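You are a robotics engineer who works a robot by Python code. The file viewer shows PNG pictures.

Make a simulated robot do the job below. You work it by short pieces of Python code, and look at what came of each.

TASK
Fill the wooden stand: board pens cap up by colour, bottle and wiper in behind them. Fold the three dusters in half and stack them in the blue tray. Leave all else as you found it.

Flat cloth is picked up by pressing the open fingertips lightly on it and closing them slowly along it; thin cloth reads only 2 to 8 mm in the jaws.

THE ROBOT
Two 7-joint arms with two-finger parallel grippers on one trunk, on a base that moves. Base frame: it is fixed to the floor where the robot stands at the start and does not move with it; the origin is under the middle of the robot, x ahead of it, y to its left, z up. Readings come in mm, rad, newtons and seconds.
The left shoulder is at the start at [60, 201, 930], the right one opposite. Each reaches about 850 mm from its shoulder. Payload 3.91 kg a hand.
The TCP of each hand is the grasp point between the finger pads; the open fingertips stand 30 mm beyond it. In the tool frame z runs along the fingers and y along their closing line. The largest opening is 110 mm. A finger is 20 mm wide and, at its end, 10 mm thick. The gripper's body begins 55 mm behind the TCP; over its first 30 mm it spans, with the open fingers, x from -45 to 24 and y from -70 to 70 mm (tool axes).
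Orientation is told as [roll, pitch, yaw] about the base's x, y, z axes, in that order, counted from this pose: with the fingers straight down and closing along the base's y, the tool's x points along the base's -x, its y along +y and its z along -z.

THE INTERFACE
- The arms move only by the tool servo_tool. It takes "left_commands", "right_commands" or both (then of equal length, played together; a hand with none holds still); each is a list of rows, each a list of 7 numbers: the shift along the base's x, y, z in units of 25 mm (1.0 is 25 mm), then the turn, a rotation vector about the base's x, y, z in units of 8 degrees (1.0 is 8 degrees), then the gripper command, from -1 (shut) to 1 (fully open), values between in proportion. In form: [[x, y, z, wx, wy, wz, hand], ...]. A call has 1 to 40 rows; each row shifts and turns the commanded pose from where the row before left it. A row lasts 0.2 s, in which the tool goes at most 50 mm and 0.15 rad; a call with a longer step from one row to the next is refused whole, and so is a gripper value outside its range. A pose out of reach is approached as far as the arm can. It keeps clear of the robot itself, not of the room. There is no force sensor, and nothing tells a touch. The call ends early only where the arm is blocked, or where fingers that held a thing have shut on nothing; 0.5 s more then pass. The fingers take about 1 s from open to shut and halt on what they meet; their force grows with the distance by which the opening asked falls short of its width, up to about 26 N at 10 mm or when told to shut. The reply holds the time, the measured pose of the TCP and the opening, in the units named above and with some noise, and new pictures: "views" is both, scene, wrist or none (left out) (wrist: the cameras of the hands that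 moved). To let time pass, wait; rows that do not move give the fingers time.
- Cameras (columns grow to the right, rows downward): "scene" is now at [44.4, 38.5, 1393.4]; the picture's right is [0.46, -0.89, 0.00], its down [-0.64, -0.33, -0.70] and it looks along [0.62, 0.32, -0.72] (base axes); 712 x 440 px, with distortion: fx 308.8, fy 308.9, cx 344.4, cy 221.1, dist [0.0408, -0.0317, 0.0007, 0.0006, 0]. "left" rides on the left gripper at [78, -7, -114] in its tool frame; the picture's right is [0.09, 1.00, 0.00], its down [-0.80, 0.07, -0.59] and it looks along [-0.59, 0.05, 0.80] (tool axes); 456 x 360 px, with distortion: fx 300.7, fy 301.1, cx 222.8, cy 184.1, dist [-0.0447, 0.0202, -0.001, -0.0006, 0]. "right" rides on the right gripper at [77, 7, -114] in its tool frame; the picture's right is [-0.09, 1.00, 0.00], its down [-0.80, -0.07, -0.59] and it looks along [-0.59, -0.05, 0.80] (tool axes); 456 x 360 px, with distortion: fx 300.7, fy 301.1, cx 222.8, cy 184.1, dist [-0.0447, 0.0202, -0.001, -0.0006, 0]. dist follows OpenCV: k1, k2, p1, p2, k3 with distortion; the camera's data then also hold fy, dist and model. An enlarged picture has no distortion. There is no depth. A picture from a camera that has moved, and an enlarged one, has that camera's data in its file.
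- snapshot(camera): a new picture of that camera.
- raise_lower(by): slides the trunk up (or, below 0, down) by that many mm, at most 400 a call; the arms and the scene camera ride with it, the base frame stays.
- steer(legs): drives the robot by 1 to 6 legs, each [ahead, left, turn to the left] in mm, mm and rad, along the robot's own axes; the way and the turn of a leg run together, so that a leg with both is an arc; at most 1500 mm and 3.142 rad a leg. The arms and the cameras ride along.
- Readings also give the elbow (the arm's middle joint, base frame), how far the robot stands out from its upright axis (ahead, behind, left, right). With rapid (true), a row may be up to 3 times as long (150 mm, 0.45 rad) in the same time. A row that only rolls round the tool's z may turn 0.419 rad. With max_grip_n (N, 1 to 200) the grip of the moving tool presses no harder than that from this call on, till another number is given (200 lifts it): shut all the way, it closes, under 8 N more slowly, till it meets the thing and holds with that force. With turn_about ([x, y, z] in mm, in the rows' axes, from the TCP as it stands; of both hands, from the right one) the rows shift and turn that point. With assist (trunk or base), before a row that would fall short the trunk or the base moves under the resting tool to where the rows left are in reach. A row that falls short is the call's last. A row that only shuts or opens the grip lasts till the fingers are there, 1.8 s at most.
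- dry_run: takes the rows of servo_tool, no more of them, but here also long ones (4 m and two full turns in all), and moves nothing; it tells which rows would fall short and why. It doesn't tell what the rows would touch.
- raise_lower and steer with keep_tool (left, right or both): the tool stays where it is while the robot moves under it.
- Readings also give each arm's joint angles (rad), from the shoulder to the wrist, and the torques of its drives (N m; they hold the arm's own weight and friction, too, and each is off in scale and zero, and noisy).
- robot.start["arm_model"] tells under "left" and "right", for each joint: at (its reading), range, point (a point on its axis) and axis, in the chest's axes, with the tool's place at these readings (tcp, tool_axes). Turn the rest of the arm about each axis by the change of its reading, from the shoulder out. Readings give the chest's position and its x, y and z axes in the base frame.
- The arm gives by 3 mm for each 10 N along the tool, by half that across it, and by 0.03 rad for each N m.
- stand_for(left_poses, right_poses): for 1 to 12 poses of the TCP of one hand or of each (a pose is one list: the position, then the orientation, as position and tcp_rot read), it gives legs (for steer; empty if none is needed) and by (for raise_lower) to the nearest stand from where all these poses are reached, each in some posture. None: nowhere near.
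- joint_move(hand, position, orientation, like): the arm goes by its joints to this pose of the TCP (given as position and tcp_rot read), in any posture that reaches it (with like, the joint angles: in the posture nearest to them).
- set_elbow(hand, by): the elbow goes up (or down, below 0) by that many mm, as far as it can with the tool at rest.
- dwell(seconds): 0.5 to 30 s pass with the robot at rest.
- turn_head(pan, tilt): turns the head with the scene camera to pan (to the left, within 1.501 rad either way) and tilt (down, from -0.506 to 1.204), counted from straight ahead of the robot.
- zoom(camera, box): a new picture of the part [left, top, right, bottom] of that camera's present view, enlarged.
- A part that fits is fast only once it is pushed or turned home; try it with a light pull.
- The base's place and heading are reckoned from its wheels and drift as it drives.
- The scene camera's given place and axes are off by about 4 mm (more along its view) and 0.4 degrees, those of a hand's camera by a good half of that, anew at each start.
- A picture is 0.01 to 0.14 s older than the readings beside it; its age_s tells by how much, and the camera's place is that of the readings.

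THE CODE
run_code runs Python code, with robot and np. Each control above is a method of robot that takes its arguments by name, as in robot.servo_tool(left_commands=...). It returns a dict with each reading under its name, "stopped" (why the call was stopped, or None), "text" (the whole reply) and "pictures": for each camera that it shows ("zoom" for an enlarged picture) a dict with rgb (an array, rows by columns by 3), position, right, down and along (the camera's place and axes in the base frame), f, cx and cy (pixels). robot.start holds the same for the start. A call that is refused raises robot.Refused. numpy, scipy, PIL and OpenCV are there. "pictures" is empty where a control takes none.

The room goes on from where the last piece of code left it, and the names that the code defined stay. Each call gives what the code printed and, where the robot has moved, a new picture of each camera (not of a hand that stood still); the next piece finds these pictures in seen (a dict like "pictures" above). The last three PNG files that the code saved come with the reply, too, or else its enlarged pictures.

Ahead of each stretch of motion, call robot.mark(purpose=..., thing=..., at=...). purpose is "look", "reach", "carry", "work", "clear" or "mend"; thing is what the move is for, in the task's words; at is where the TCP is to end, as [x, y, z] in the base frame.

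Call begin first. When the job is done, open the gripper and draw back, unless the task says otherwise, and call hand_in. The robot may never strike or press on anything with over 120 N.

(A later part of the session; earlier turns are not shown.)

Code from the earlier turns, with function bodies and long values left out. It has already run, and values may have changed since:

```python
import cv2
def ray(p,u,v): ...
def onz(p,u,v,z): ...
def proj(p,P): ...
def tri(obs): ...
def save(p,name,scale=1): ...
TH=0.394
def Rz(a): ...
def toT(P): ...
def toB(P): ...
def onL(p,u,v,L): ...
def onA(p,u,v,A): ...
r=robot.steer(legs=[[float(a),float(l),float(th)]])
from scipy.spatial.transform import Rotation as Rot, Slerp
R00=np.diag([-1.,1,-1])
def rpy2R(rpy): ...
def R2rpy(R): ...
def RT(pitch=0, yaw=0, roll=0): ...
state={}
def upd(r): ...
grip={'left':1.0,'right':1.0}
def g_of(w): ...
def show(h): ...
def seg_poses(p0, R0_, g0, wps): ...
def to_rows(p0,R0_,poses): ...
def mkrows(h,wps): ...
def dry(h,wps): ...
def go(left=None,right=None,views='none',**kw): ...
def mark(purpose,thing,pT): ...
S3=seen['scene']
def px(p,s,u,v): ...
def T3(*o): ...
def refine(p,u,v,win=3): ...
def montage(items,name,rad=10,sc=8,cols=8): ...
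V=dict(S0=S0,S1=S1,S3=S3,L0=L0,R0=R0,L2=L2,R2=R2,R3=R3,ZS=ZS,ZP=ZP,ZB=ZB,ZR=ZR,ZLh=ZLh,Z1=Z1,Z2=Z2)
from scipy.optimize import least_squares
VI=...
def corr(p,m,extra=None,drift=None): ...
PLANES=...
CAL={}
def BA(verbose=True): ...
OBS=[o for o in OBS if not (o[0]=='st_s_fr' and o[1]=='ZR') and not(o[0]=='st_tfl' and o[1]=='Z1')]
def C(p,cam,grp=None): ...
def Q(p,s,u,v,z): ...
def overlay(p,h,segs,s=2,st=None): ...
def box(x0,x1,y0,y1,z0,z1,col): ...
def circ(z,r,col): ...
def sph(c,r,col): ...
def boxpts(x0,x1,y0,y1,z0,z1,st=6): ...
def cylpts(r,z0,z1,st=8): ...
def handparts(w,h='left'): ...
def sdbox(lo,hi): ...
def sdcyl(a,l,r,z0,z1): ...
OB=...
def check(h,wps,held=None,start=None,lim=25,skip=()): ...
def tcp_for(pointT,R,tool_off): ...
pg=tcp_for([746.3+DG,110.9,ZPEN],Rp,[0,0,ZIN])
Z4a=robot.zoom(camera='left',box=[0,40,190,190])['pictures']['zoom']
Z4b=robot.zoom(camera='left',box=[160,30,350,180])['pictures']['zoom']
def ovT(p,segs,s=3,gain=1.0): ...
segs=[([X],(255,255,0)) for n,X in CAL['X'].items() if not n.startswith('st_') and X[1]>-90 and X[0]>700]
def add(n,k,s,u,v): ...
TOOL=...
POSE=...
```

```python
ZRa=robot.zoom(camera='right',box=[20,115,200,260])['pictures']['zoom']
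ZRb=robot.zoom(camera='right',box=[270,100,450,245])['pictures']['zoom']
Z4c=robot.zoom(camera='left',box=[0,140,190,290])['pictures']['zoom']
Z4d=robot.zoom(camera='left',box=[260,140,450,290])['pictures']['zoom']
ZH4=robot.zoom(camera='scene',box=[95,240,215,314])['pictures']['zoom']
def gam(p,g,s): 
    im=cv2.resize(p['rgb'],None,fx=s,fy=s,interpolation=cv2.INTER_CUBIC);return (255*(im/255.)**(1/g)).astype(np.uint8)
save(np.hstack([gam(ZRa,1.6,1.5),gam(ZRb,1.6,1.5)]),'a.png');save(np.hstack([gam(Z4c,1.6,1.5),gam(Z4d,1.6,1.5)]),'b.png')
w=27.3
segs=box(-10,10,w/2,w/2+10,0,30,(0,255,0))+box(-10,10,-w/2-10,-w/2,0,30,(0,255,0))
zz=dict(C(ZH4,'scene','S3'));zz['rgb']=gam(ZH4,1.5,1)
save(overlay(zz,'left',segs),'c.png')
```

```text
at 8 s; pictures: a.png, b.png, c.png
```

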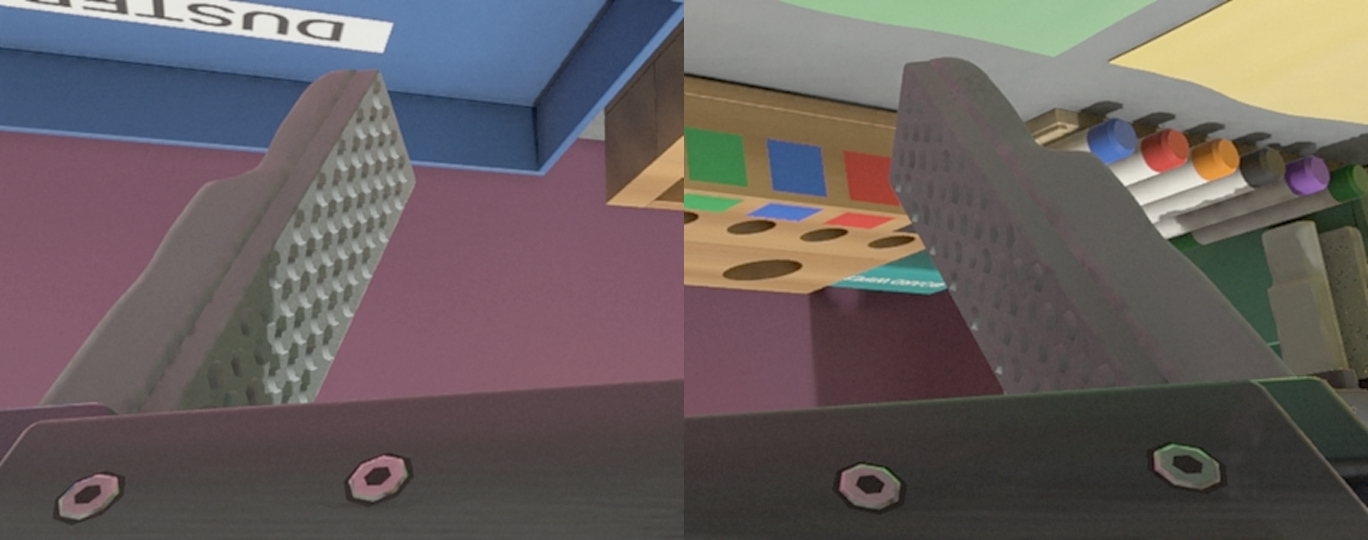

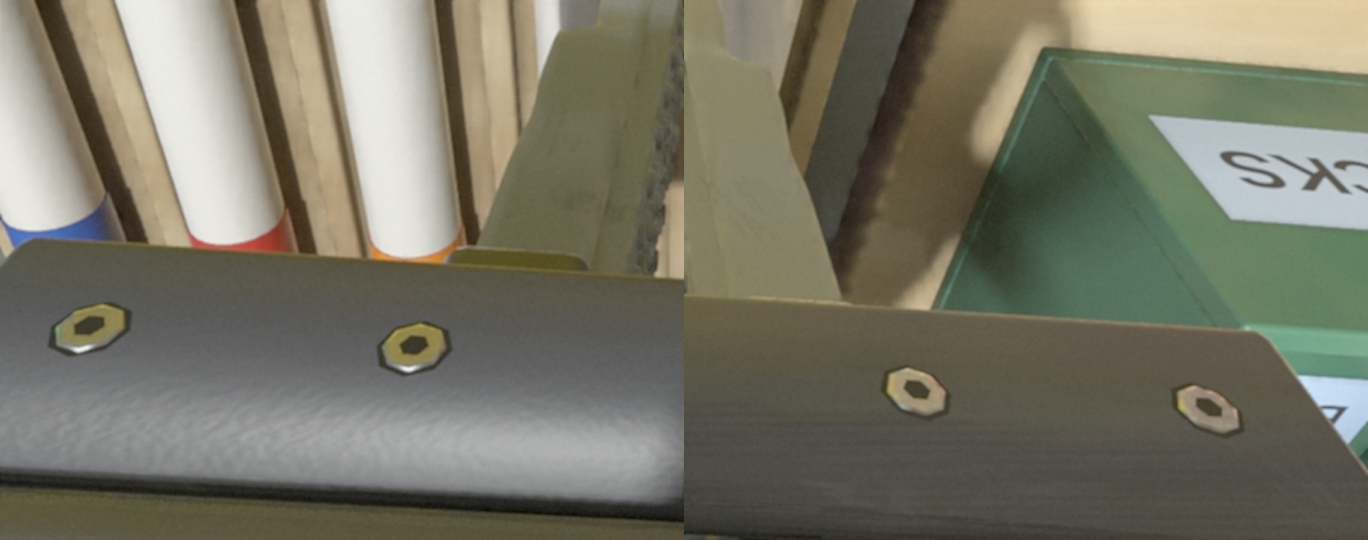

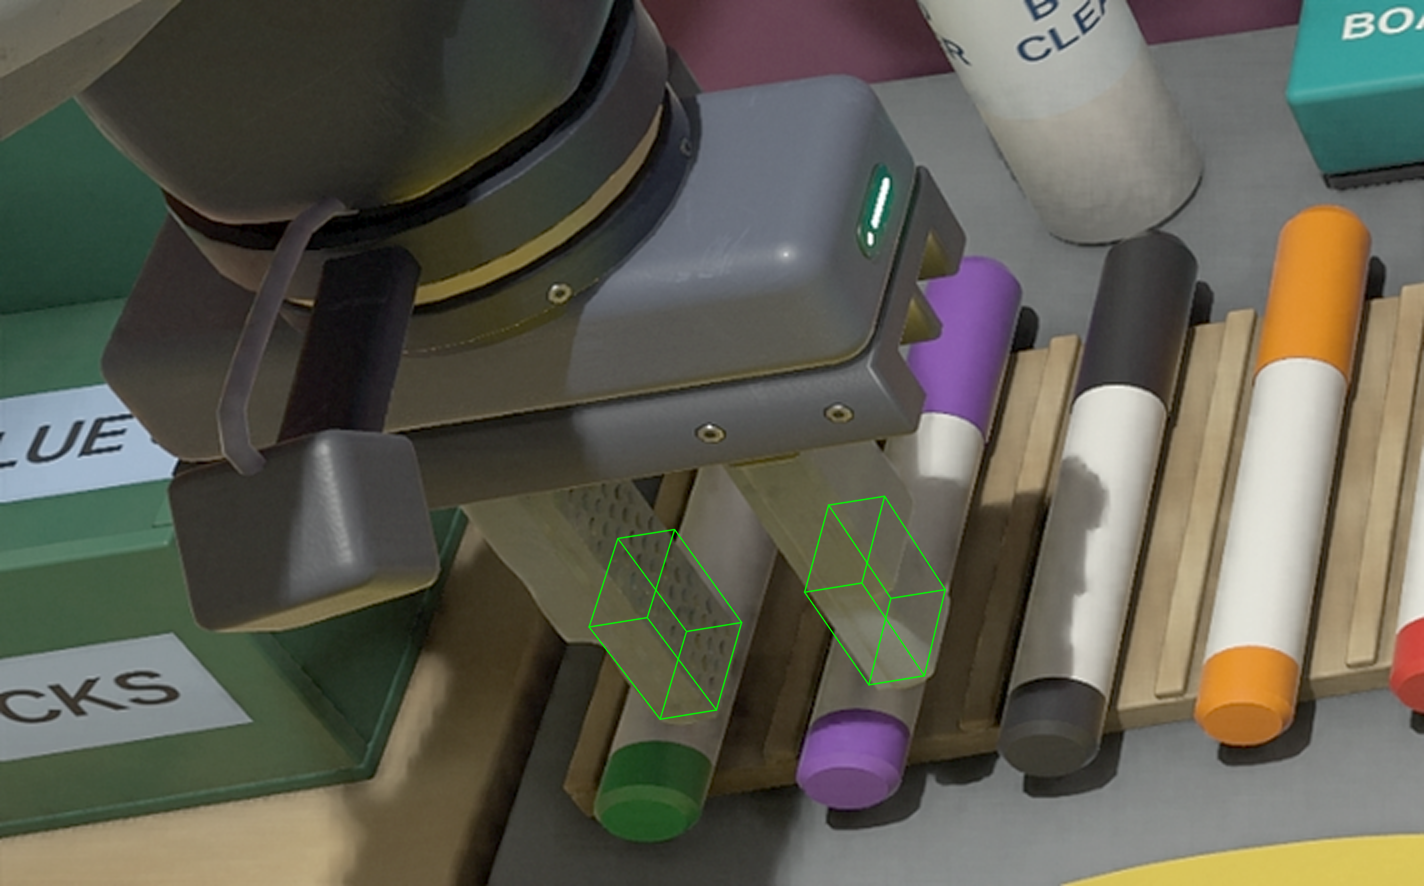

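```python
V.update(ZRa=ZRa,ZRb=ZRb,Z4c=Z4c,Z4d=Z4d,ZH4=ZH4)
VI.update(ZRa=('right','R3',2),ZRb=('right','R3',2),Z4c=('left','L4',2),Z4d=('left','L4',2),ZH4=('scene','S4',2))
add('b_end','ZRb',1.5,1119-684,136);add('r_end','ZRb',1.5,1171-684,146);add('o_end','ZRb',1.5,1221-684,156);add('p_end','ZRb',1.5,1311-684,173)
add('g_end','ZH4',2,646,820);add('p_end','ZH4',2,849,786);add('o_end','ZH4',2,1244,722);add('rib3','ZH4',2,1169,694);add('rib4','ZH4',2,1362,662)
TO=[]
def addt(n,sd,w,k,s,u,v,posekey): TO.append((n,sd,w,k,(u+.5)/s-.5,(v+.5)/s-.5,posekey))
addt('A',-1,110.1,'ZRa',1.5,377,70,'R3');addt('B',-1,110.1,'ZRa',1.5,415,182,'R3');addt('s2',-1,0,'ZRa',1.5,88,495,'R3');addt('s1',-1,0,'ZRa',1.5,378,477,'R3')
addt('A',1,110.1,'ZRb',1.5,905-684,65,'R3');addt('B',1,110.1,'ZRb',1.5,891-684,183,'R3');addt('s1',1,0,'ZRb',1.5,870-684,485,'R3');addt('s2',1,0,'ZRb',1.5,1188-684,465,'R3')
addt('s2',-1,0,'Z4c',1.5,90,326,'L4');addt('s1',-1,0,'Z4c',1.5,414,345,'L4');addt('s1',1,0,'Z4d',1.5,916-684,390,'L4');addt('s2',1,0,'Z4d',1.5,1208-684,407,'L4')
addt('A',-1,27.3,'Z4b',3,232,665,'L4');addt('A',1,27.3,'Z4b',3,630,698,'L4');addt('A',-1,110.1,'ZLh',3,765,208,'L2');addt('B',-1,110.1,'ZLh',3,796,430,'L2')
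addt('s1',-1,0,'ZH4',2,710,433,'L4');addt('s2',-1,0,'ZH4',2,839,413,'L4')
def BA(verbose=True):
    names=sorted({o[0] for o in OBS});groups=sorted({VI[o[1]][1] for o in OBS});cams=['scene','left','right']
    X0=[]
    for n in names:
        if n in CAL['X']: X0.append(toB(CAL['X'][n]));continue
        oo=[(V[k],u,v) for m,k,u,v in OBS if m==n]
        X0.append(tri(oo)[0] if len({VI[k][0] for m,k,u,v in OBS if m==n})>1 else onz(*oo[0],760))
    pl=list(PLANES)
    tp0=np.array([10,0.3,30,24,25,45,-66.]);tps=np.array([.5,.7,.4,1.0,20,20,20])
    x0=np.concatenate([np.zeros(18+3+6*len(groups)),[755.]*len(pl),np.ravel(X0),tp0])
    def unpack(x):
        m={c:x[6*i:6*i+6] for i,c in enumerate(cams)};d=x[18:21];g={k:x[21+6*i:27+6*i] for i,k in enumerate(groups)}
        o=21+6*len(groups);z=dict(zip(pl,x[o:o+len(pl)]));X=dict(zip(names,x[o+len(pl):-7].reshape(-1,3)));return m,d,g,z,X,x[-7:]
    def f(x,det=False):
        m,d,g,z,X,tp=unpack(x);res=[];cv={k:corr(V[k],m[VI[k][0]],g[VI[k][1]],d if VI[k][2]==1 else None) for k in {o[1] for o in OBS}}
        dd=[]
        for n,k,u,v in OBS:
            s=1.0 if k[0]=='Z' else 0.6
            e=(proj(cv[k],X[n])-[u,v]);res+=list(e/s);dd.append((n,k,e))
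        for n,sd,w,k,u,v,pk in TO:
            q={'A':[tp[0],sd*(w/2+tp[1]),tp[2]],'B':[-tp[0],sd*(w/2+tp[1]),tp[2]],'s1':[tp[3],sd*tp[4],tp[6]],'s2':[tp[3],sd*tp[5],tp[6]]}[n]
            p,R=POSE[pk];c=corr(V[k],m[VI[k][0]],g[VI[k][1]] if VI[k][0]=='scene' else None)
            e=proj(c,p+R@np.array(q))-[u,v];res+=list(e/1.5);dd.append((n+str(sd),k,e))
        if det: return dd,cv
        res+=list(m['scene']/[3,3,5,.4,.4,.4])
        for c in('left','right'): res+=list(m[c]/[1.8,1.8,3,.25,.25,.25])
        res+=list(d/[15,15,1])+list((tp-tp0)/tps)
        for k in groups: res+=list(g[k]/([.5,.5,.5,.1,.1,.1]))
        for k,(fn,s) in PLANES.items():
            res+=[(X[n][2]-z[k])/s for n in names if fn(n)]+[(z[k]-755)/1000]
        if 'st_bfr' in X: res.append((X['st_bfr'][2]-z['dust'])/2)
        return np.array(res)
    s=least_squares(f,x0,loss='soft_l1',x_scale='jac',max_nfev=40)
    m,d,g,z,X,tp=unpack(s.x);dd,cv=f(s.x,True)
    CAL.update(m=m,d=d,g=g,z=z,X={n:toT(X[n]) for n in names},cv=cv,tp=tp)
    if verbose:
        np.set_printoptions(precision=2)
        print('cost',s.cost,len(s.fun)-len(s.x));print(m,d,z,tp)
        print('big',[(n,k,e) for n,k,e in dd if np.linalg.norm(e)>2.2])
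        Cv=np.linalg.inv(s.jac.T@s.jac);sd=np.sqrt(np.diag(Cv));sX=unpack(sd)[4]
        np.set_printoptions(precision=1)
        for n in names: print(n,CAL['X'][n],sX[n])
BA()
```

```text
cost 30.6618255384004 191
{'scene': array([-2.07, -1.63,  1.65,  0.34, -0.57,  0.41]), 'left': array([ 2.41,  0.59,  2.17, -0.14,  0.06,  0.08]), 'right': array([-1.24,  0.08, -1.55, -0.06,  0.24,  0.05])} [-3.34 -3.44  0.88] {'dust': np.float64(751.7196061822006), 'sttop': np.float64(799.989290914544), 'pen': np.float64(765.8413666896246), 'rib': np.float64(758.7963880224261)} [  9.71   0.92  29.93  23.74  25.04  45.65 -64.16]
big []
b_end [750.2 -35.2 765.8] [0.7 0.7 1. ]
gFL [ 727.6 -105.1  751.4] [1.6 1.  1.8]
gFR [ 720.9 -353.3  750.7] [1.7 1.9 1.8]
gNL [476.4 -95.  751.2] [1.4 1.2 1.9]
gNR [ 469.7 -341.5  751.5] [1.7 1.2 1.9]
g_end [749.  149.2 765.9] [0.7 0.7 1. ]
k_end [749.4  75.3 765.8] [0.7 0.6 1. ]
o_end [749.7  38.3 765.9] [0.7 0.6 1. ]
pFL [ 726.5 -372.4  752. ] [1.6 1.5 1.5]
pNL [ 473.5 -370.3  752.1] [1.7 1.2 1.9]
pNR [ 475.4 -618.2  751.7] [2.3 2.  1.9]
p_end [749.4 112.2 765.8] [0.6 0.6 1. ]
r_end [749.9   1.4 765.9] [0.7 0.6 1. ]
rack_fl [763.9 170.8 759.3] [0.9 1.  1.5]
rib1 [764.3 131.  758.7] [0.8 0.8 1. ]
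rib1far [864.6 131.9 758.9] [1.  1.  1.1]
rib2 [764.6  94.1 758.8] [0.8 0.7 1. ]
rib2far [864.9  95.  758.9] [1.  0.9 1.1]
rib3 [764.9  57.2 758.8] [0.7 0.6 1. ]
rib4 [765.2  20.  758.7] [0.7 0.6 1. ]
rib5 [765.3 -16.7 758.8] [0.7 0.6 1. ]
st_bfr [ 790.2 -331.8  752.6] [1.3 1.1 1.3]
st_black [ 820.8 -107.5  800. ] [0.9 0.9 1. ]
st_blue [ 821.3 -187.3  800. ] [0.9 1.  1. ]
st_bottle [ 876.3 -137.2  800. ] [1. 1. 1.]
st_green [ 821.4 -227.2  800. ] [1. 1. 1.]
st_orange [ 821.6 -267.1  799.9] [1. 1. 1.]
st_purple [ 821.8 -307.1  799.9] [1.1 1.  1. ]
st_red [ 821.  -147.5  800. ] [0.9 0.9 1. ]
st_s_bl [ 898.6 -210.4  800. ] [1.1 1.1 1. ]
st_s_br [ 899.1 -313.1  800. ] [1.3 1.2 1. ]
st_s_fl [ 855.  -210.4  800. ] [1. 1. 1.]
st_s_fr [ 855.3 -313.6  800. ] [1.2 1.1 1. ]
st_tbl [908.2 -82.4 800. ] [1.2 1.1 1. ]
st_tbr [ 909.  -331.4  800.1] [1.4 1.2 1. ]
st_tfl [788.8 -83.6 800. ] [0.9 0.9 1. ]
st_tfr [ 790.5 -331.8  799.9] [1.1 1.  1. ]
yFL [722.2 171.  751.8] [0.7 0.7 1.2]
yFR [723.  -77.9 751.7] [1.  0.9 1.4]
yNL [471.6 172.4 752.2] [1.2 1.2 1.6]
yNR [472.6 -75.9 752. ] [1.2 1.2 1.9]
at 8 s; pictures: none, as the robot has not moved
```

```python
PEN={'green':(749.0,149.2),'purple':(749.4,112.2),'black':(749.4,75.3),'orange':(749.7,38.3),'red':(749.9,1.4),'blue':(750.2,-35.4)}
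HOLE={c:CAL['X']['st_'+c][:2].copy() for c in PEN}
OB.update(bottle=sdcyl(915.6,95.3,18,750,855),bcap=sdcyl(915.6,95.3,12.5,850,882),rack=sdbox([762,-58,750],[865,173,758.8]),towel=sdbox([868,-56,1040],[905,500,1175]),table=sdbox([450,-735,700],[960,900,752.5]))
TILT=12.;DG=72.;ZPEN=765.8;ZIN=25.7
Rp=RT(-TILT,0.5)
def pickpose(c): return tcp_for([PEN[c][0]+DG,PEN[c][1]+0.65,ZPEN],Rp,[0,0,ZIN])
pg=pickpose('purple');print(pg)
wp=[dict(p=pg+[-30,-.2,16],R=RT(-7,0.5),v=25),dict(p=pg+[-7,0,5],R=Rp,v=15),dict(p=pg,n=2)]
check('left',wp)
rr=go(left=wp,views='wrist')
```

```text
[826.7 112.9 790.9]
6 rows; {'tips/rack': (0.7, 6), 'tips/table': (7.0, 6), 'wrist/towel': (7.0, 4), 'body/bottle': (10.9, 6), 'body/bcap': (11.0, 6), 'body/gbox': (24.2, 6)}
left T [826.6 112.5 792.7] roll,pitch,yaw [ -0.  -11.9   0.3] w 27.3 elbowT [ 567.6   88.9 1078. ] q [0.14, 1.04, -0.02, 0.76, -0.35, 1.51, -0.07]
at 10 s; pictures: scene, left
```

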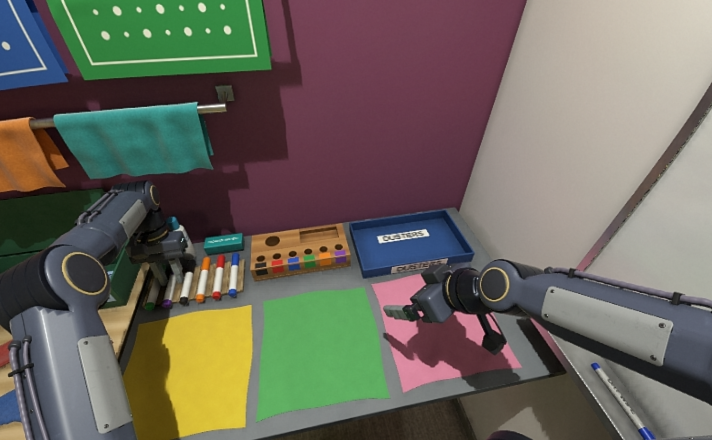

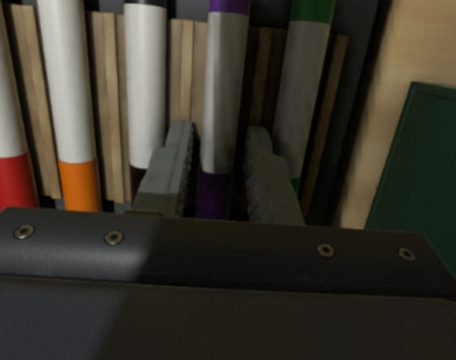

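```python
print(rr['text'])
Z5=robot.zoom(camera='left',box=[130,70,320,220])['pictures']['zoom']
Z5r=robot.zoom(camera='scene',box=[110,240,230,314])['pictures']['zoom']
segs=[]
for c,(a,l) in PEN.items():
    for sgn in(-1,1): segs.append(([[a,l+sgn*9.1,765.8],[a+131,l+1.2+sgn*9.1,765.8]],(255,255,0)))
for l in(131,94.1,57.2):
    for sgn in(-1,1): segs.append(([[764.5,l+sgn*2.7,758.8],[864.7,l+.9+sgn*2.7,758.8]],(0,255,255)))
save(ovT(C(Z5,'left'),segs,3,2.0),'a.png');save(gam(Z5r,1.6,2),'b.png')
```

```text
time_s: 9.9
left_position: [720.1, 421.2, 792.7]
left_tcp_rot: [0.0, 0.208, 0.4]
left_width: 27.3
left_joint angles: [0.14, 1.038, -0.023, 0.763, -0.354, 1.508, -0.072]
left_joint torques: [-8.1, -13.61, 1.36, -5.35, 0.19, -0.25, 0.0]
left_elbow: [490.0, 300.0, 1078.0]
right_position: [705.5, -162.4, 899.8]
right_tcp_rot: [0.002, -0.702, 0.916]
right_width: 110.1
right_joint angles: [-0.377, -0.209, -0.457, 2.4, -0.005, 0.333, -0.714]
right_joint torques: [-1.0, -0.35, 1.28, -5.9, 0.23, -0.63, -0.04]
right_elbow: [419.0, -426.0, 1232.0]
left joints allow a turn about the tool's z of: [3.142, -3.316]
trunk travel left (down, up): [-374.0, 216.0]
robot x, y, heading: [289.9, -115.1, 0.406]
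stands out: [700.0, 290.0, 380.0, 410.0]
chest position: [290.4, -111.9, 930.0]
chest axes: [[0.9178, 0.397, -0.0015], [-0.397, 0.9178, 0.0001], [0.0014, 0.0005, 1.0]]
head pan, tilt: [-0.201, 0.752]
at 10 s; pictures: a.png, b.png
```

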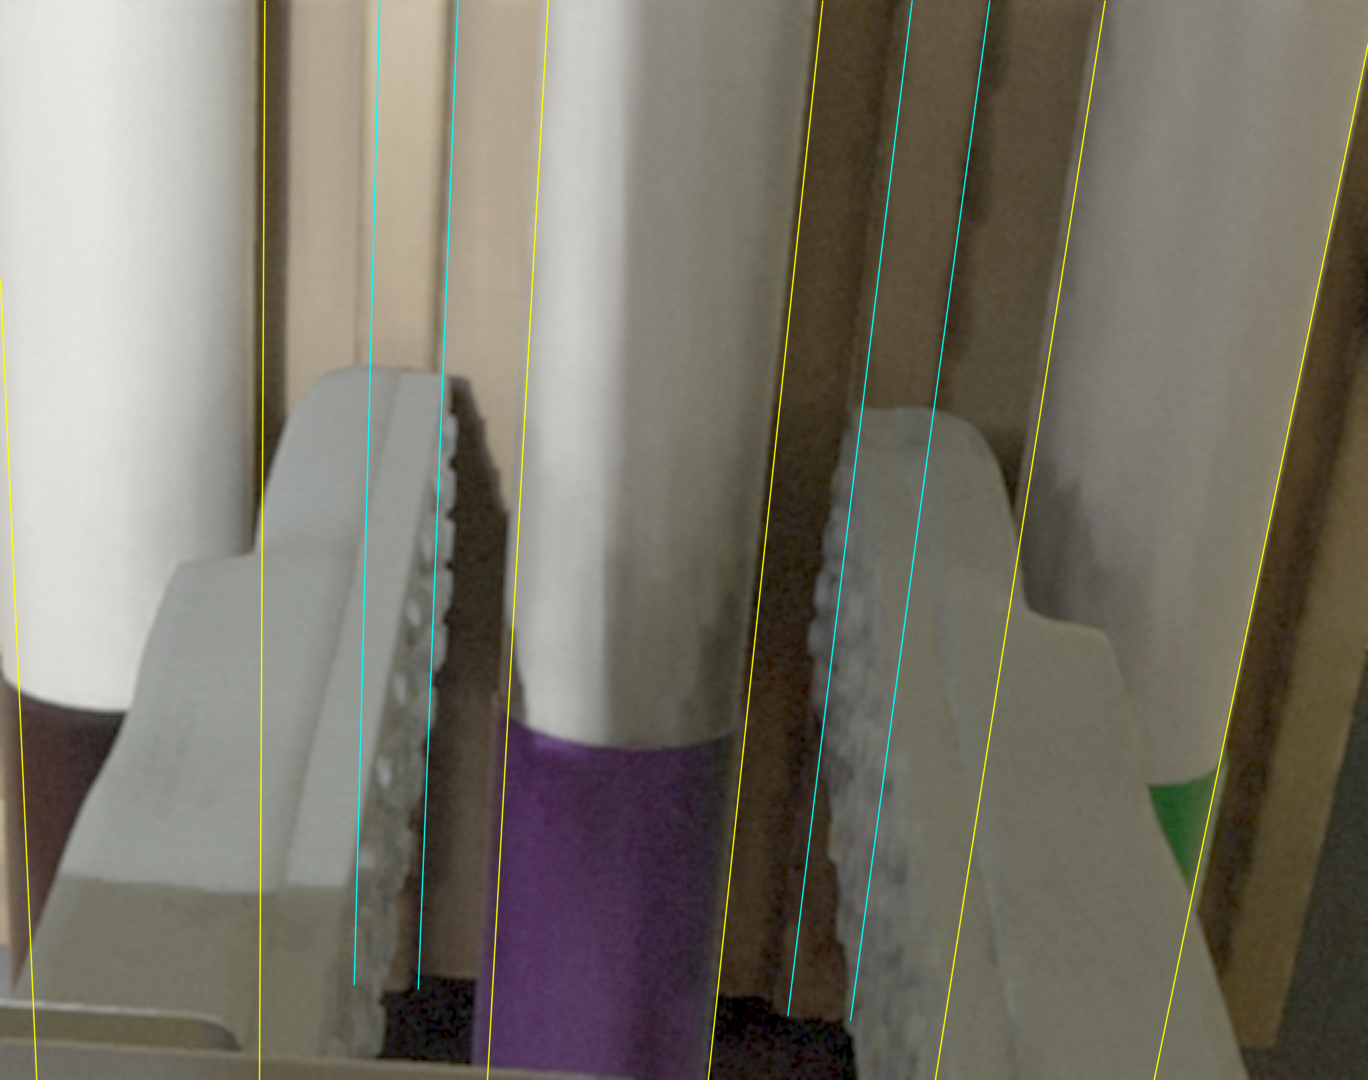

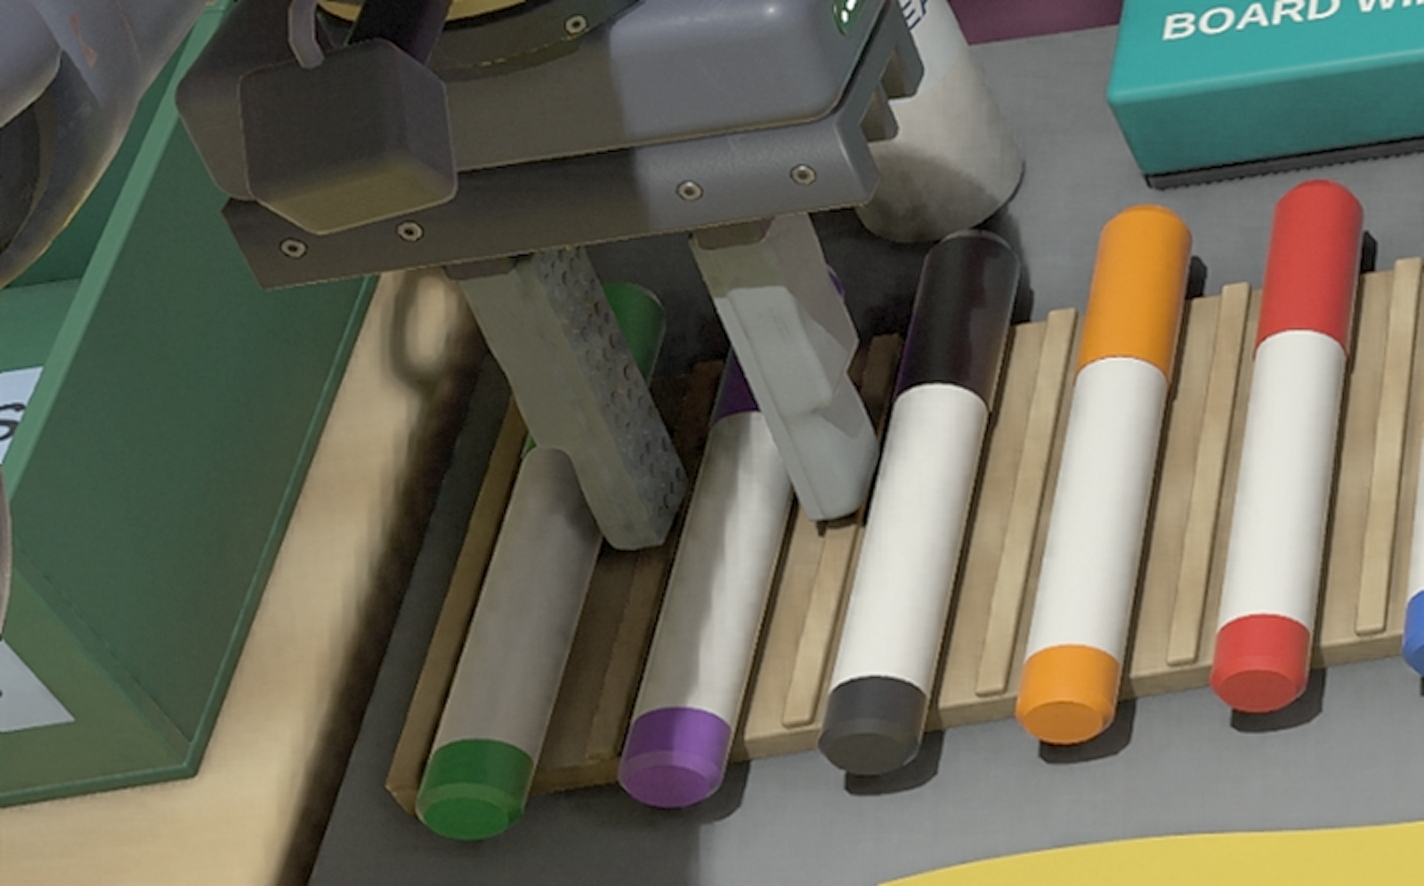

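```python
LOG=[]
rr=go(left=[dict(p=pg+[0,-0.4,0.5],R=Rp,n=1),dict(g=-1,n=1)],max_grip_n=18)
print(state['left']['tq'])
```

```text
left T [827.5 112.3 792.4] roll,pitch,yaw [  0.  -11.8   0.3] w 17.1 elbowT [ 568.5   88.5 1077. ] q [0.14, 1.04, -0.02, 0.76, -0.35, 1.51, -0.07]
[ -7.  -11.9   1.3  -4.2   0.2  -0.3  -0. ]
at 11 s; pictures: scene, left
```

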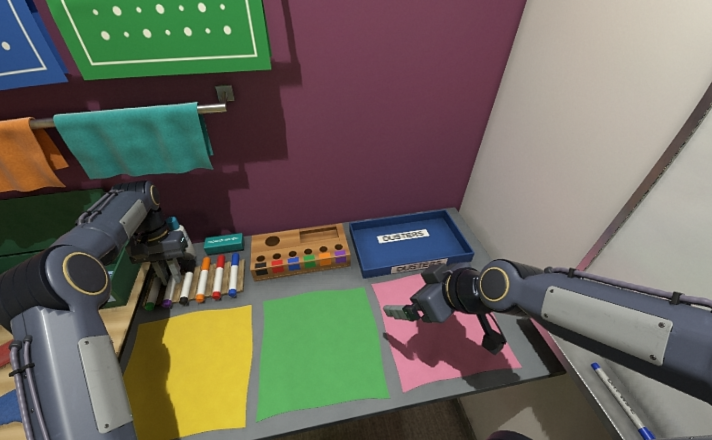

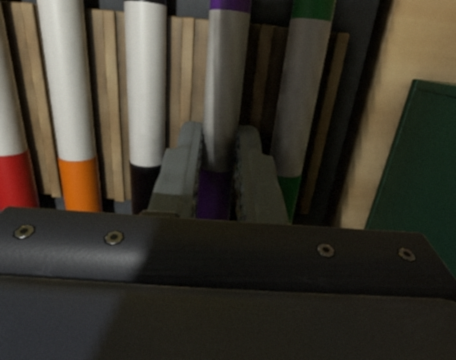

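```python
from scipy.interpolate import PchipInterpolator
def eul(R):
    e=Rot.from_matrix(Rz(-TH)@R@R00).as_euler('xyz');return e
def smooth(h,wps,start=None):
    s=start or dict(p=state[h]['p'],R=state[h]['R'],g=grip[h])
    P=[toT(s['p'])];E=[eul(s['R'])];G=[s['g']];Vv=[wps[0].get('v',44)]
    for w in wps:
        P.append(np.array(w['p'],float) if w.get('p') is not None else P[-1]);E.append(eul(w['R']) if w.get('R') is not None else E[-1]);G.append(w.get('g',G[-1]));Vv.append(w.get('v',44))
    P=np.array(P);E=np.unwrap(np.array(E),axis=0)
    d=np.maximum(np.linalg.norm(np.diff(P,axis=0),axis=1),np.linalg.norm(np.diff(E,axis=0),axis=1)*200)+1e-3
    t=np.r_[0,np.cumsum(d)];f=PchipInterpolator(t,np.c_[P,E]);tt=np.linspace(0,t[-1],1500);Y=f(tt)
    Rs=Rot.from_euler('xyz',Y[:,3:]);dr=(Rs[1:]*Rs[:-1].inv()).magnitude();dp=np.linalg.norm(np.diff(Y[:,:3],axis=0),axis=1)
    v=np.interp(tt[1:],t,Vv);c=np.r_[0,np.cumsum(np.maximum(dp/v,dr/0.142))]
    n=int(np.ceil(c[-1]));tk=np.interp(np.linspace(0,c[-1],n+1)[1:],c+np.arange(len(c))*1e-12,tt);Y=f(tk)
    out=[]
    for y,t_ in zip(Y,tk):
        i=min(len(G)-1,int(np.searchsorted(t,t_-1e-6)))
        out.append(dict(p=y[:3],R=Rz(TH)@Rot.from_euler('xyz',y[3:]).as_matrix()@R00,g=G[max(i,1)],n=1))
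    return out
def pen_in_hand(c,dz=0.):
    s=state['left'];B=toB([PEN[c][0],PEN[c][1],ZPEN+dz]);ax=toB([1,0.009,0]);ax/=np.linalg.norm(ax)
    b=s['R'].T@(B-s['p']);a=s['R'].T@ax;b[1]=0;a[1]=0;a/=np.linalg.norm(a);return b,a
def pencloud(b,a,L=131,r=9.6):
    u=np.array([0,1.,0]);v=np.cross(a,u)
    return np.array([b+a*s+r*(np.cos(t)*u+np.sin(t)*v) for s in np.linspace(0,L,14) for t in np.linspace(0,2*np.pi,12,endpoint=False)])
def upright(a,yaw):
    R=RT(90-TILT,yaw);w=R@a;ax=np.cross(w,[0,0,1.]);return Rot.from_rotvec(ax).as_matrix()@R
pb,pa=pen_in_hand('purple',1.0);print(pb,pa)
YAW={'purple':-20,'orange':-17,'green':-14,'blue':-11,'red':-8,'black':-5}
def carry_path(c,b,a,zb=810,off=(0,0)):
    p0=toT(state['left']['p']);Rf=upright(a,YAW[c]);hx,hy=HOLE[c]+np.array(off)
    pf=tcp_for([hx,hy,zb],Rf,b)
    return [dict(p=p0+[-8,0,14],v=14),dict(p=p0+[-50,-8,52],R=RT(8,0),v=36),
        dict(p=[762,p0[1]*.55+pf[1]*.45,888],R=RT(48,YAW[c]*.55)),dict(p=pf+[-18,22,13],R=Rf,v=30),dict(p=pf,R=Rf,v=12)],Rf,pf
wp,Rf,pf=carry_path('purple',pb,pa);sm=smooth('left',wp)
check('left',sm,held=pencloud(pb,pa));print(pf);dry('left',sm);
```

```text
[71.2  0.  41. ] [-1.   0.  -0.2]
17 rows; {'tips/table': (12.5, 1), 'tips/rack': (6.2, 1), 'body/bottle': (13.7, 1), 'body/bcap': (13.8, 1), 'wrist/towel': (-1.9, 2), 'held/table': (8.7, 1), 'held/bottle': (20.2, 1), 'held/rack': (2.4, 1), 'held/stand': (10.0, 17)}
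[ 797.7 -298.4  888.1]
every row is in reach
at 11 s; pictures: scene
```

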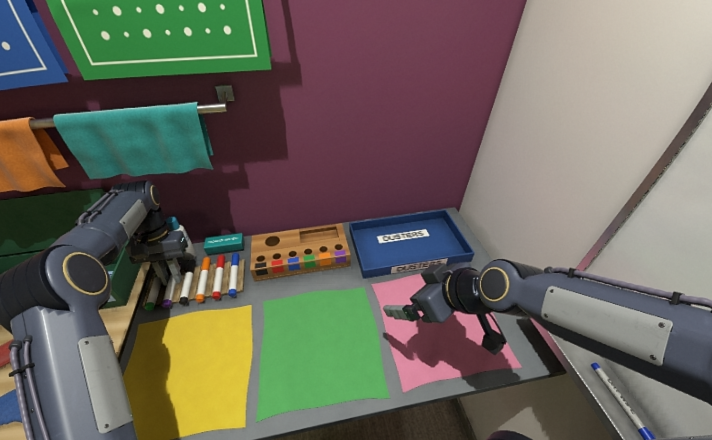

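```python
def carry_path(c,b,a,zb=810,off=(0,0),p0=None):
    p0=toT(state['left']['p']) if p0 is None else p0
    Rf=upright(a,YAW[c]);hx,hy=HOLE[c]+np.array(off)
    pf=tcp_for([hx,hy,zb],Rf,b)
    return [dict(p=p0+[-14,0,11],R=RT(-9,0.5),v=16),dict(p=p0+[-52,-3,52],R=RT(8,0),v=36),
        dict(p=[762,p0[1]*.55+pf[1]*.45,888],R=RT(48,YAW[c]*.55)),dict(p=pf+[-18,22,13],R=Rf,v=30),dict(p=pf,R=Rf,v=12)],Rf,pf
wp,Rf,pf=carry_path('purple',pb,pa);sm=smooth('left',wp)
check('left',sm,held=pencloud(pb,pa))
```

```text
17 rows; {'tips/table': (11.7, 1), 'tips/rack': (5.4, 1), 'body/bottle': (16.3, 1), 'body/bcap': (16.7, 1), 'wrist/towel': (4.9, 1), 'held/table': (6.8, 1), 'held/bottle': (21.6, 1), 'held/rack': (0.7, 1), 'held/stand': (10.0, 17)}
at 11 s; pictures: none, as the robot has not moved
```

```python
mark('carry','purple board pen',pf+[0,0,-45])
rr=go(left=sm,views='both')
def pen_now(b,a):
    s=state['left'];return toT(s['p']+s['R']@b),toT(s['R']@a)
np.set_printoptions(precision=2);print(pen_now(pb,pa));np.set_printoptions(precision=1)
```

```text
left T [ 797.7 -298.3  886.3] roll,pitch,yaw [ -1.1  77.8 -18.9] w 16.8 elbowT [ 374.5 -266.2 1133. ] q [-1.29, 1.26, -1.01, 1.85, 0.08, -0.67, 0.65]
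(array([ 821.18, -307.12,  808.  ]), array([0.01, 0.  , 1.  ]))
at 16 s; pictures: scene, left
```

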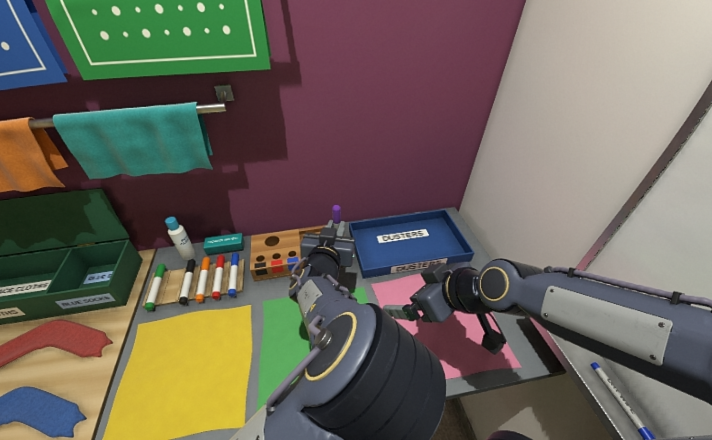

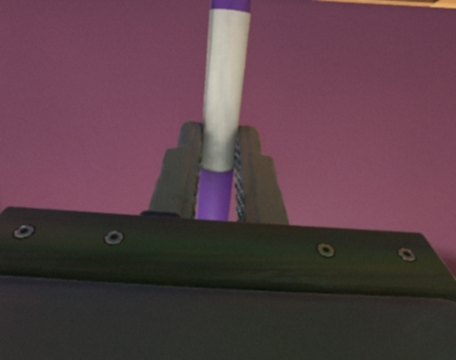

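```python
def penlines(B,ax,p,L=131,r=9.3,col=(0,255,0)):
    v=np.cross(ax,B-toT(p['position']));v/=np.linalg.norm(v);u=np.cross(ax,v)
    o=[([B+sg*r*v,B+sg*r*v+ax*L],col) for sg in(-1,1)]
    o+=[([B+ax*s+rr_*(np.cos(t)*u+np.sin(t)*v) for t in np.linspace(0,2*np.pi,30)],col) for s,rr_ in((0,7.2),(L,7.2))]
    return o
def holelines(cs=None,col=(0,255,255)): return [([[HOLE[c][0]+10.7*np.cos(t),HOLE[c][1]+10.7*np.sin(t),800] for t in np.linspace(0,2*np.pi,30)],col) for c in (cs or HOLE)]
def zoom_at(cam,PT,half,full):
    uv=proj(full,toB(PT));H,W=full['rgb'].shape[:2];hw=half;hh=half*H/W
    u=np.clip(uv[0],hw,W-hw);v=np.clip(uv[1],hh,H-hh)
    return robot.zoom(camera=cam,box=[float(u-hw),float(v-hh),float(u+hw),float(v+hh)])['pictures']['zoom']
Rn=robot.snapshot(camera='right')['pictures']['right']
B,ax=pen_now(pb,pa)
z1=zoom_at('right',B+[0,0,8],40,Rn);z2=zoom_at('scene',B+[0,0,80],60,S3)
c1=C(z1,'right','R3');c2=C(z2,'scene','S3')
save(ovT(c1,penlines(B,ax,c1)+holelines(),3,1.3),'a.png');save(ovT(c2,penlines(B,ax,c2),2,1.3),'b.png');save(Rn,'c.png',2)
```

```text
at 16 s; pictures: a.png, b.png, c.png
```

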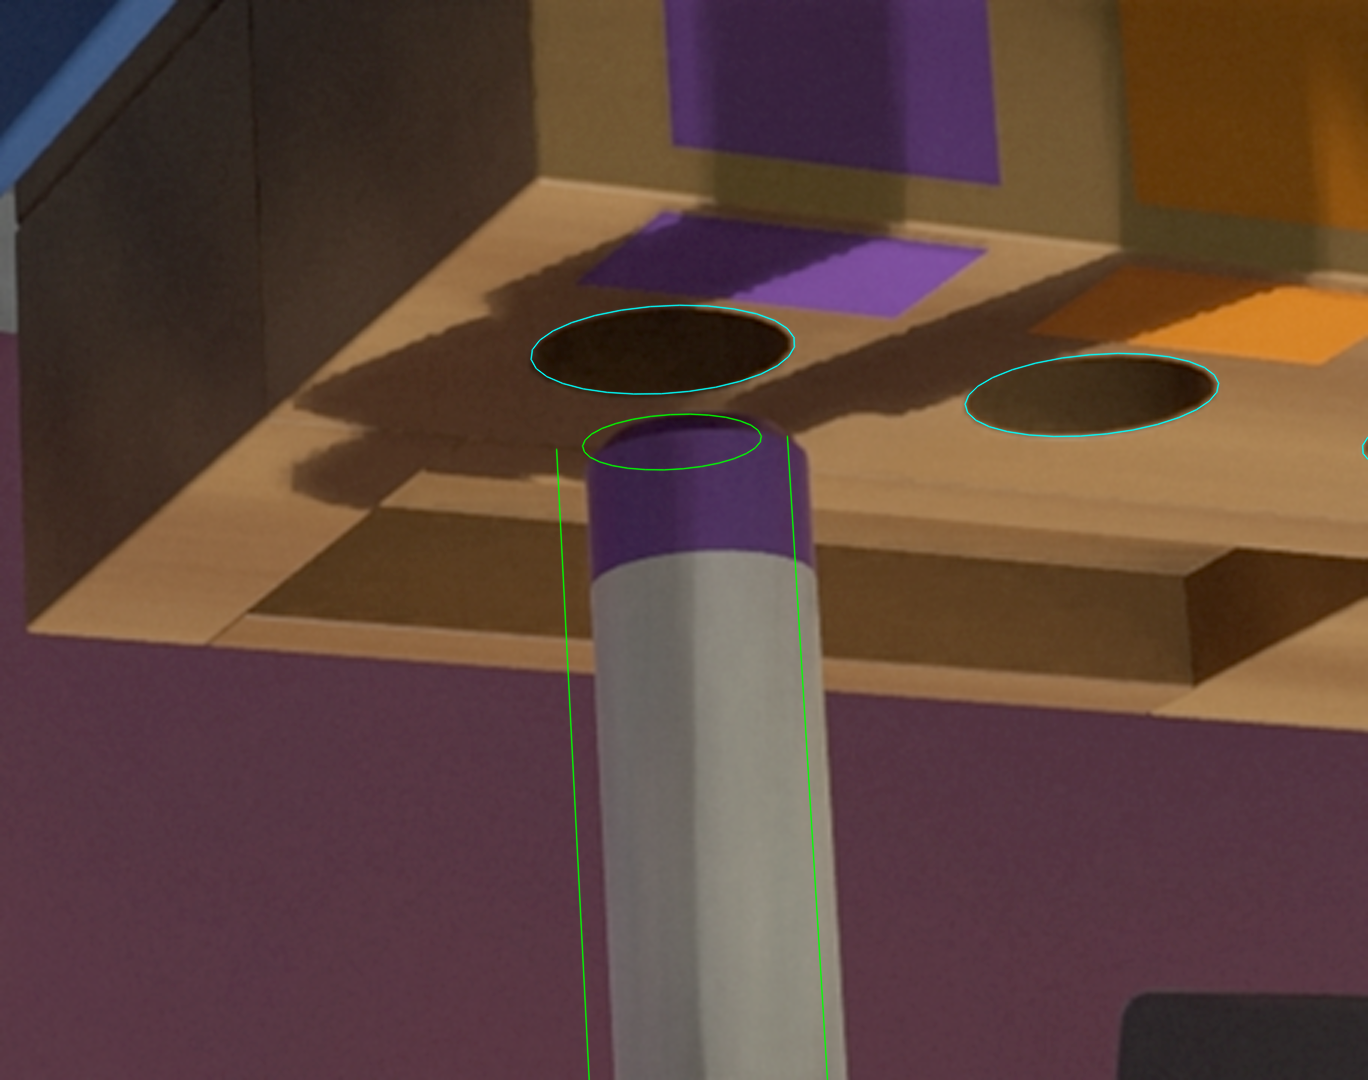

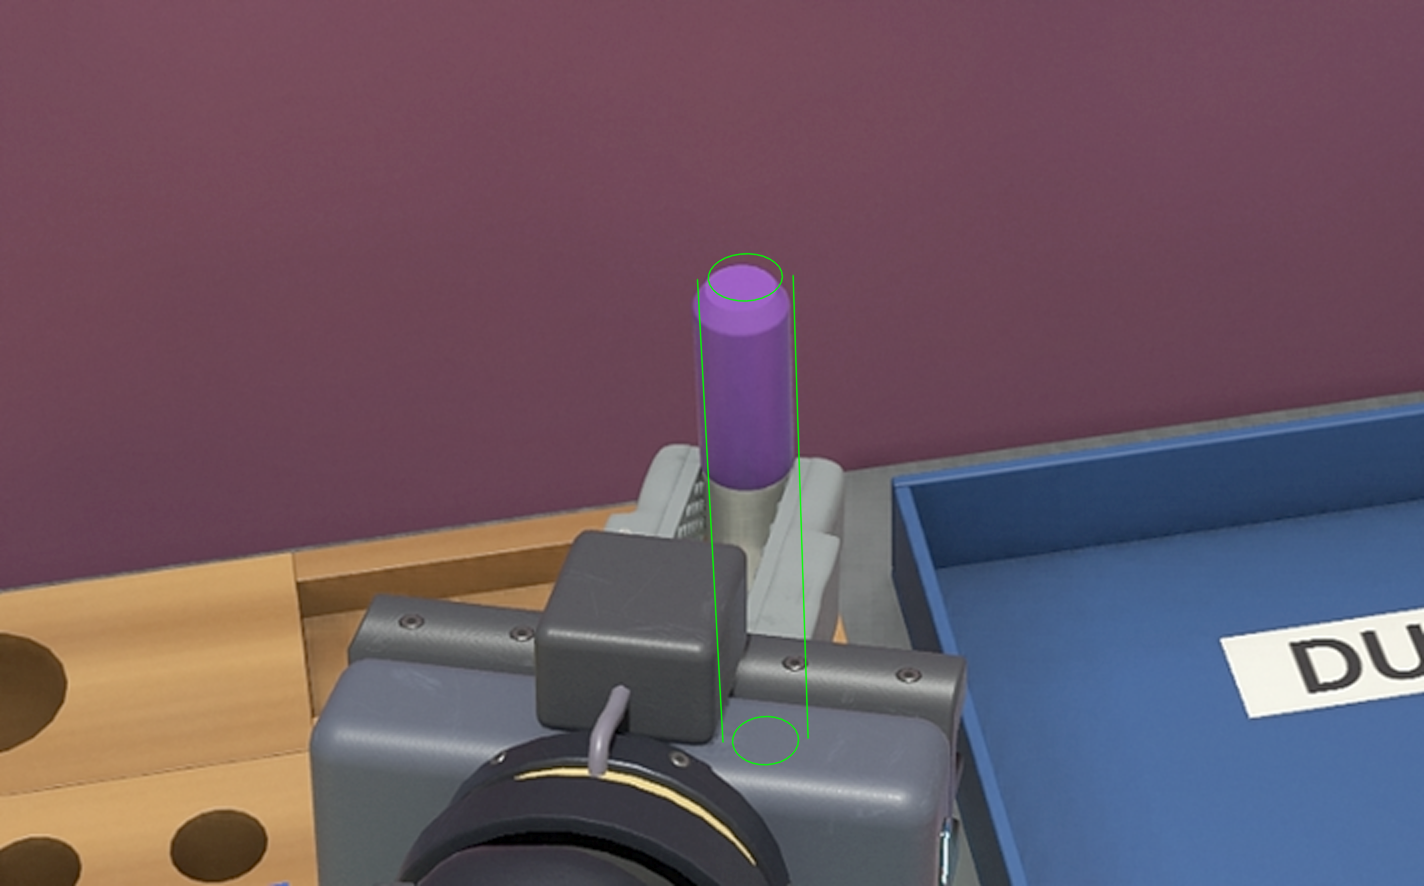

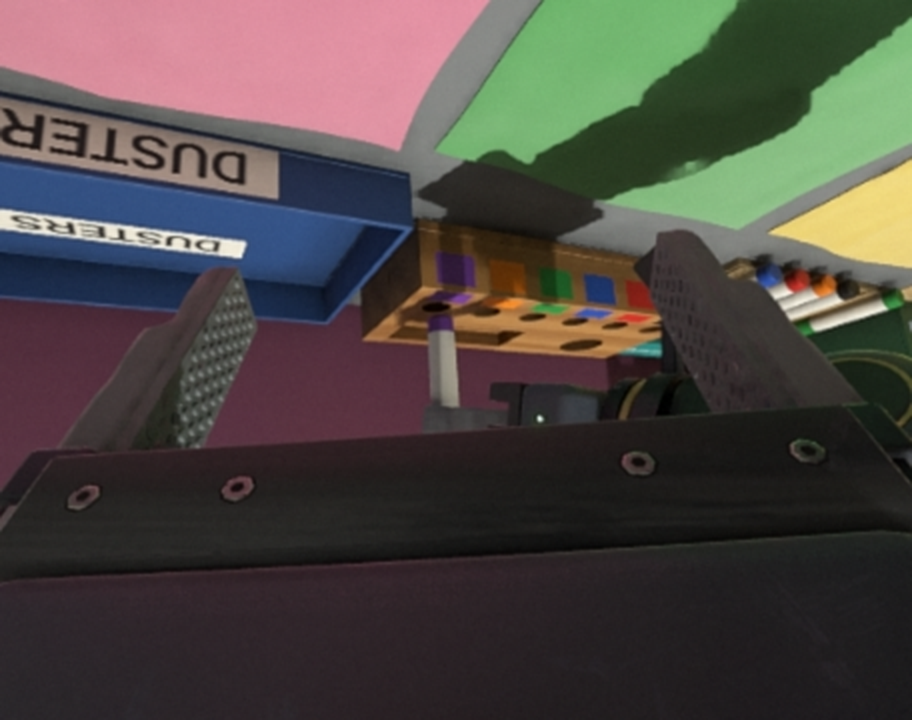

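```python
OFF=np.array([2.0,-1.2])
def insert_path(c,b,Rf,off,zb=765):
    hx,hy=HOLE[c]+off
    return [dict(p=tcp_for([hx,hy,805],Rf,b),R=Rf,n=1),dict(p=tcp_for([hx,hy,796],Rf,b),n=2),dict(p=tcp_for([hx,hy,zb],Rf,b),n=3)]
wp=insert_path('purple',pb,Rf,OFF);check('left',wp)
tq0=state['left']['tq'].copy()
rr=go(left=wp)
print(tq0,state['left']['tq'],pen_now(pb,pa))
Rn=robot.snapshot(camera='right')['pictures']['right']
B,ax=pen_now(pb,pa)
z1=zoom_at('right',B+[0,0,35],70,Rn);c1=C(z1,'right','R3')
save(ovT(c1,penlines(B,ax,c1)+holelines(),2,1.3),'a.png');save(Rn,'c.png',2)
```

```text
6 rows; {'cam/table': (14.8, 6)}
left T [ 799.5 -299.5  842.9] roll,pitch,yaw [ -0.6  78.3 -19.4] w 16.8 elbowT [ 387.2 -287.7 1096. ] q [-1.26, 1.39, -0.98, 1.83, 0.16, -0.75, 0.67]
[ -4.5 -11.4  -3.1  -3.1   0.5  -0.7   0.1] [ -5.1 -12.1  -3.4  -2.3   0.5  -0.7   0. ] (array([ 823.7, -308.4,  764.8]), array([-0.,  0.,  1.]))
at 17 s; pictures: scene, left, a.png, c.png
```

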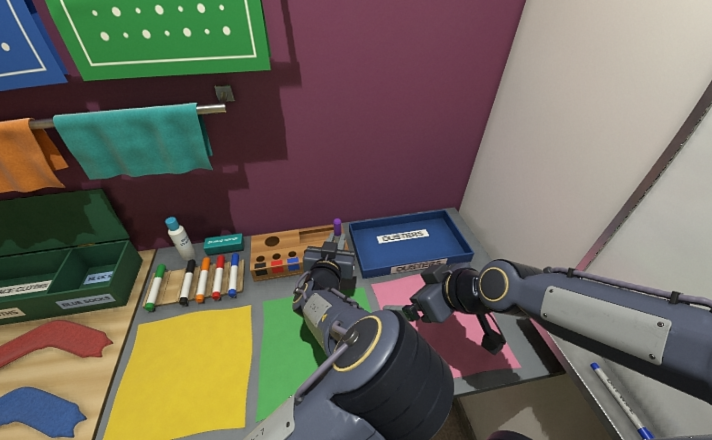

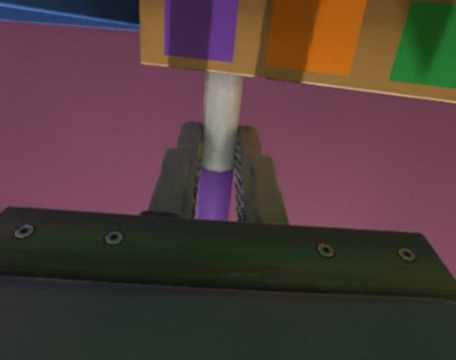

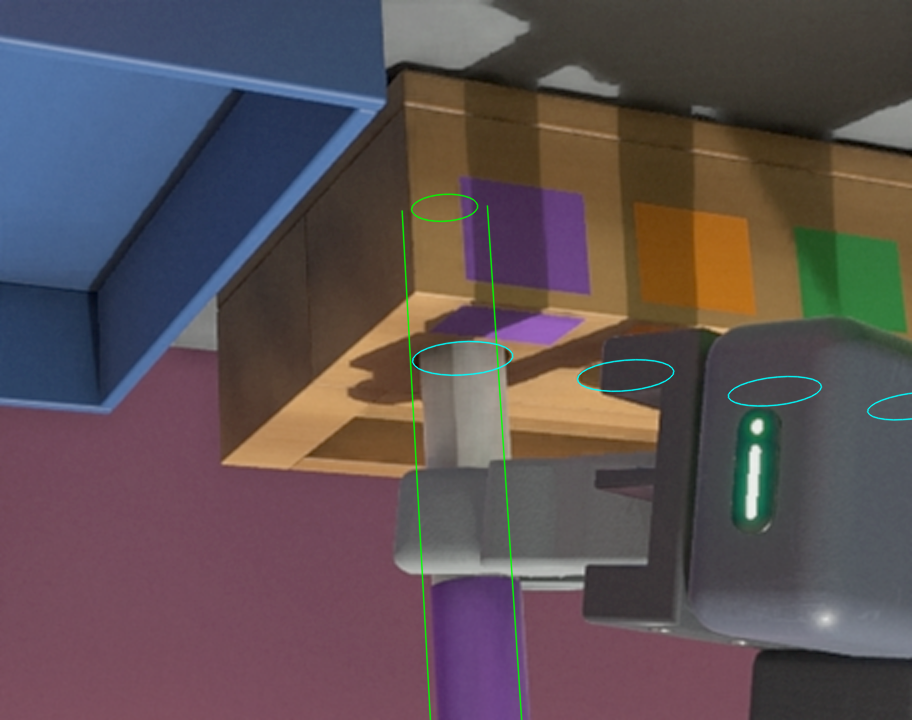

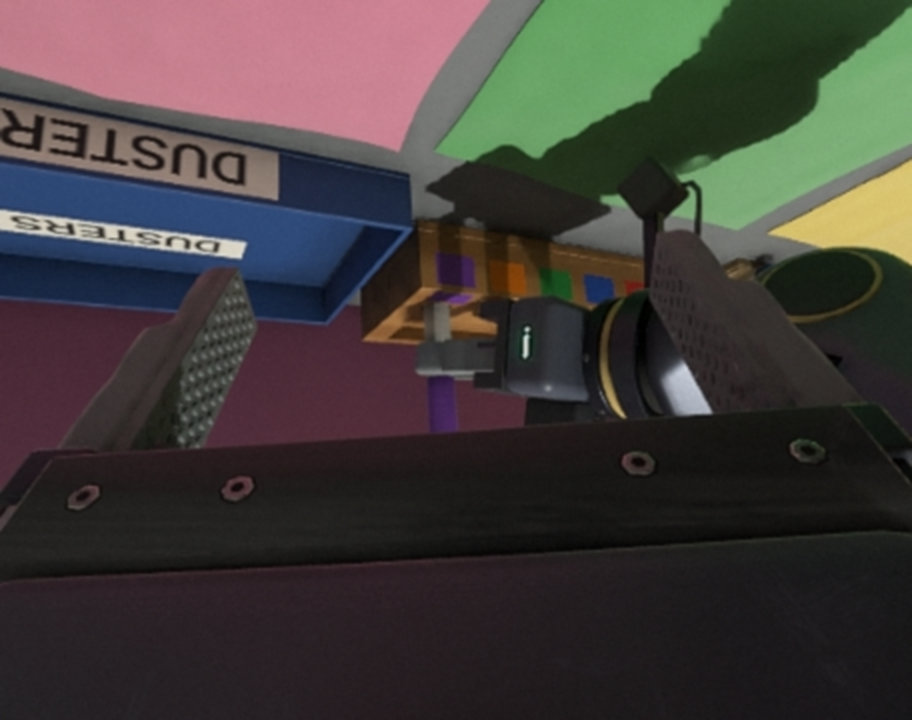

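```python
L6=robot.zoom(camera='left',box=[120,0,456,265])['pictures']['zoom']
ZIN=24.3
Rp=RT(-TILT,0.5)
def pickpose(c): return np.array([PEN[c][0]+DG+5.3,PEN[c][1]+0.3,792.4])
def release_and_back(c):
    s=state['left'];p0=toT(s['p']);zt_=toT(s['R'][:,2]);d=np.array([zt_[0],zt_[1],0]);d/=np.linalg.norm(d)
    mark('clear',c+' board pen',p0-d*30+[0,0,6])
    go(left=[dict(g=g_of(27),n=1),dict(p=p0-d*10+[0,0,1],n=1),dict(p=p0-d*30+[0,0,6],n=1)])
    OB['pen_'+c]=sdcyl(HOLE[c][0],HOLE[c][1],11,800,892)
def reach_path(c):
    p0=toT(state['left']['p']);pg=pickpose(c);y0=np.degrees(eul(state['left']['R'])[2])
    return [dict(p=[752,p0[1]*.5+pg[1]*.5,868],R=RT(42,y0*.5)),dict(p=pg+[-58,-3,36],R=RT(2,0.3),v=36),dict(p=pg+[-30,-.2,16],R=RT(-7,0.5),v=22),dict(p=pg+[-7,0,5],R=Rp,v=12),dict(p=pg,R=Rp,v=6)],pg
release_and_back('purple')
wp,pg=reach_path('orange');sm=smooth('left',wp);check('left',sm)
Rn=robot.snapshot(camera='right')['pictures']['right'];save(Rn,'c.png',2)
```

```text
left T [ 771.1 -289.4  849.4] roll,pitch,yaw [ -0.   78.6 -20. ] w 27.0 elbowT [ 367.  -286.9 1107. ] q [-1.32, 1.36, -0.98, 1.94, 0.18, -0.8, 0.65]
14 rows; {'tips/pen_purple': (17.5, 1), 'tips/rack': (2.2, 14), 'wrist/towel': (5.3, 13), 'tips/table': (8.5, 14), 'body/bottle': (24.7, 14)}
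at 19 s; pictures: scene, left, c.png
```

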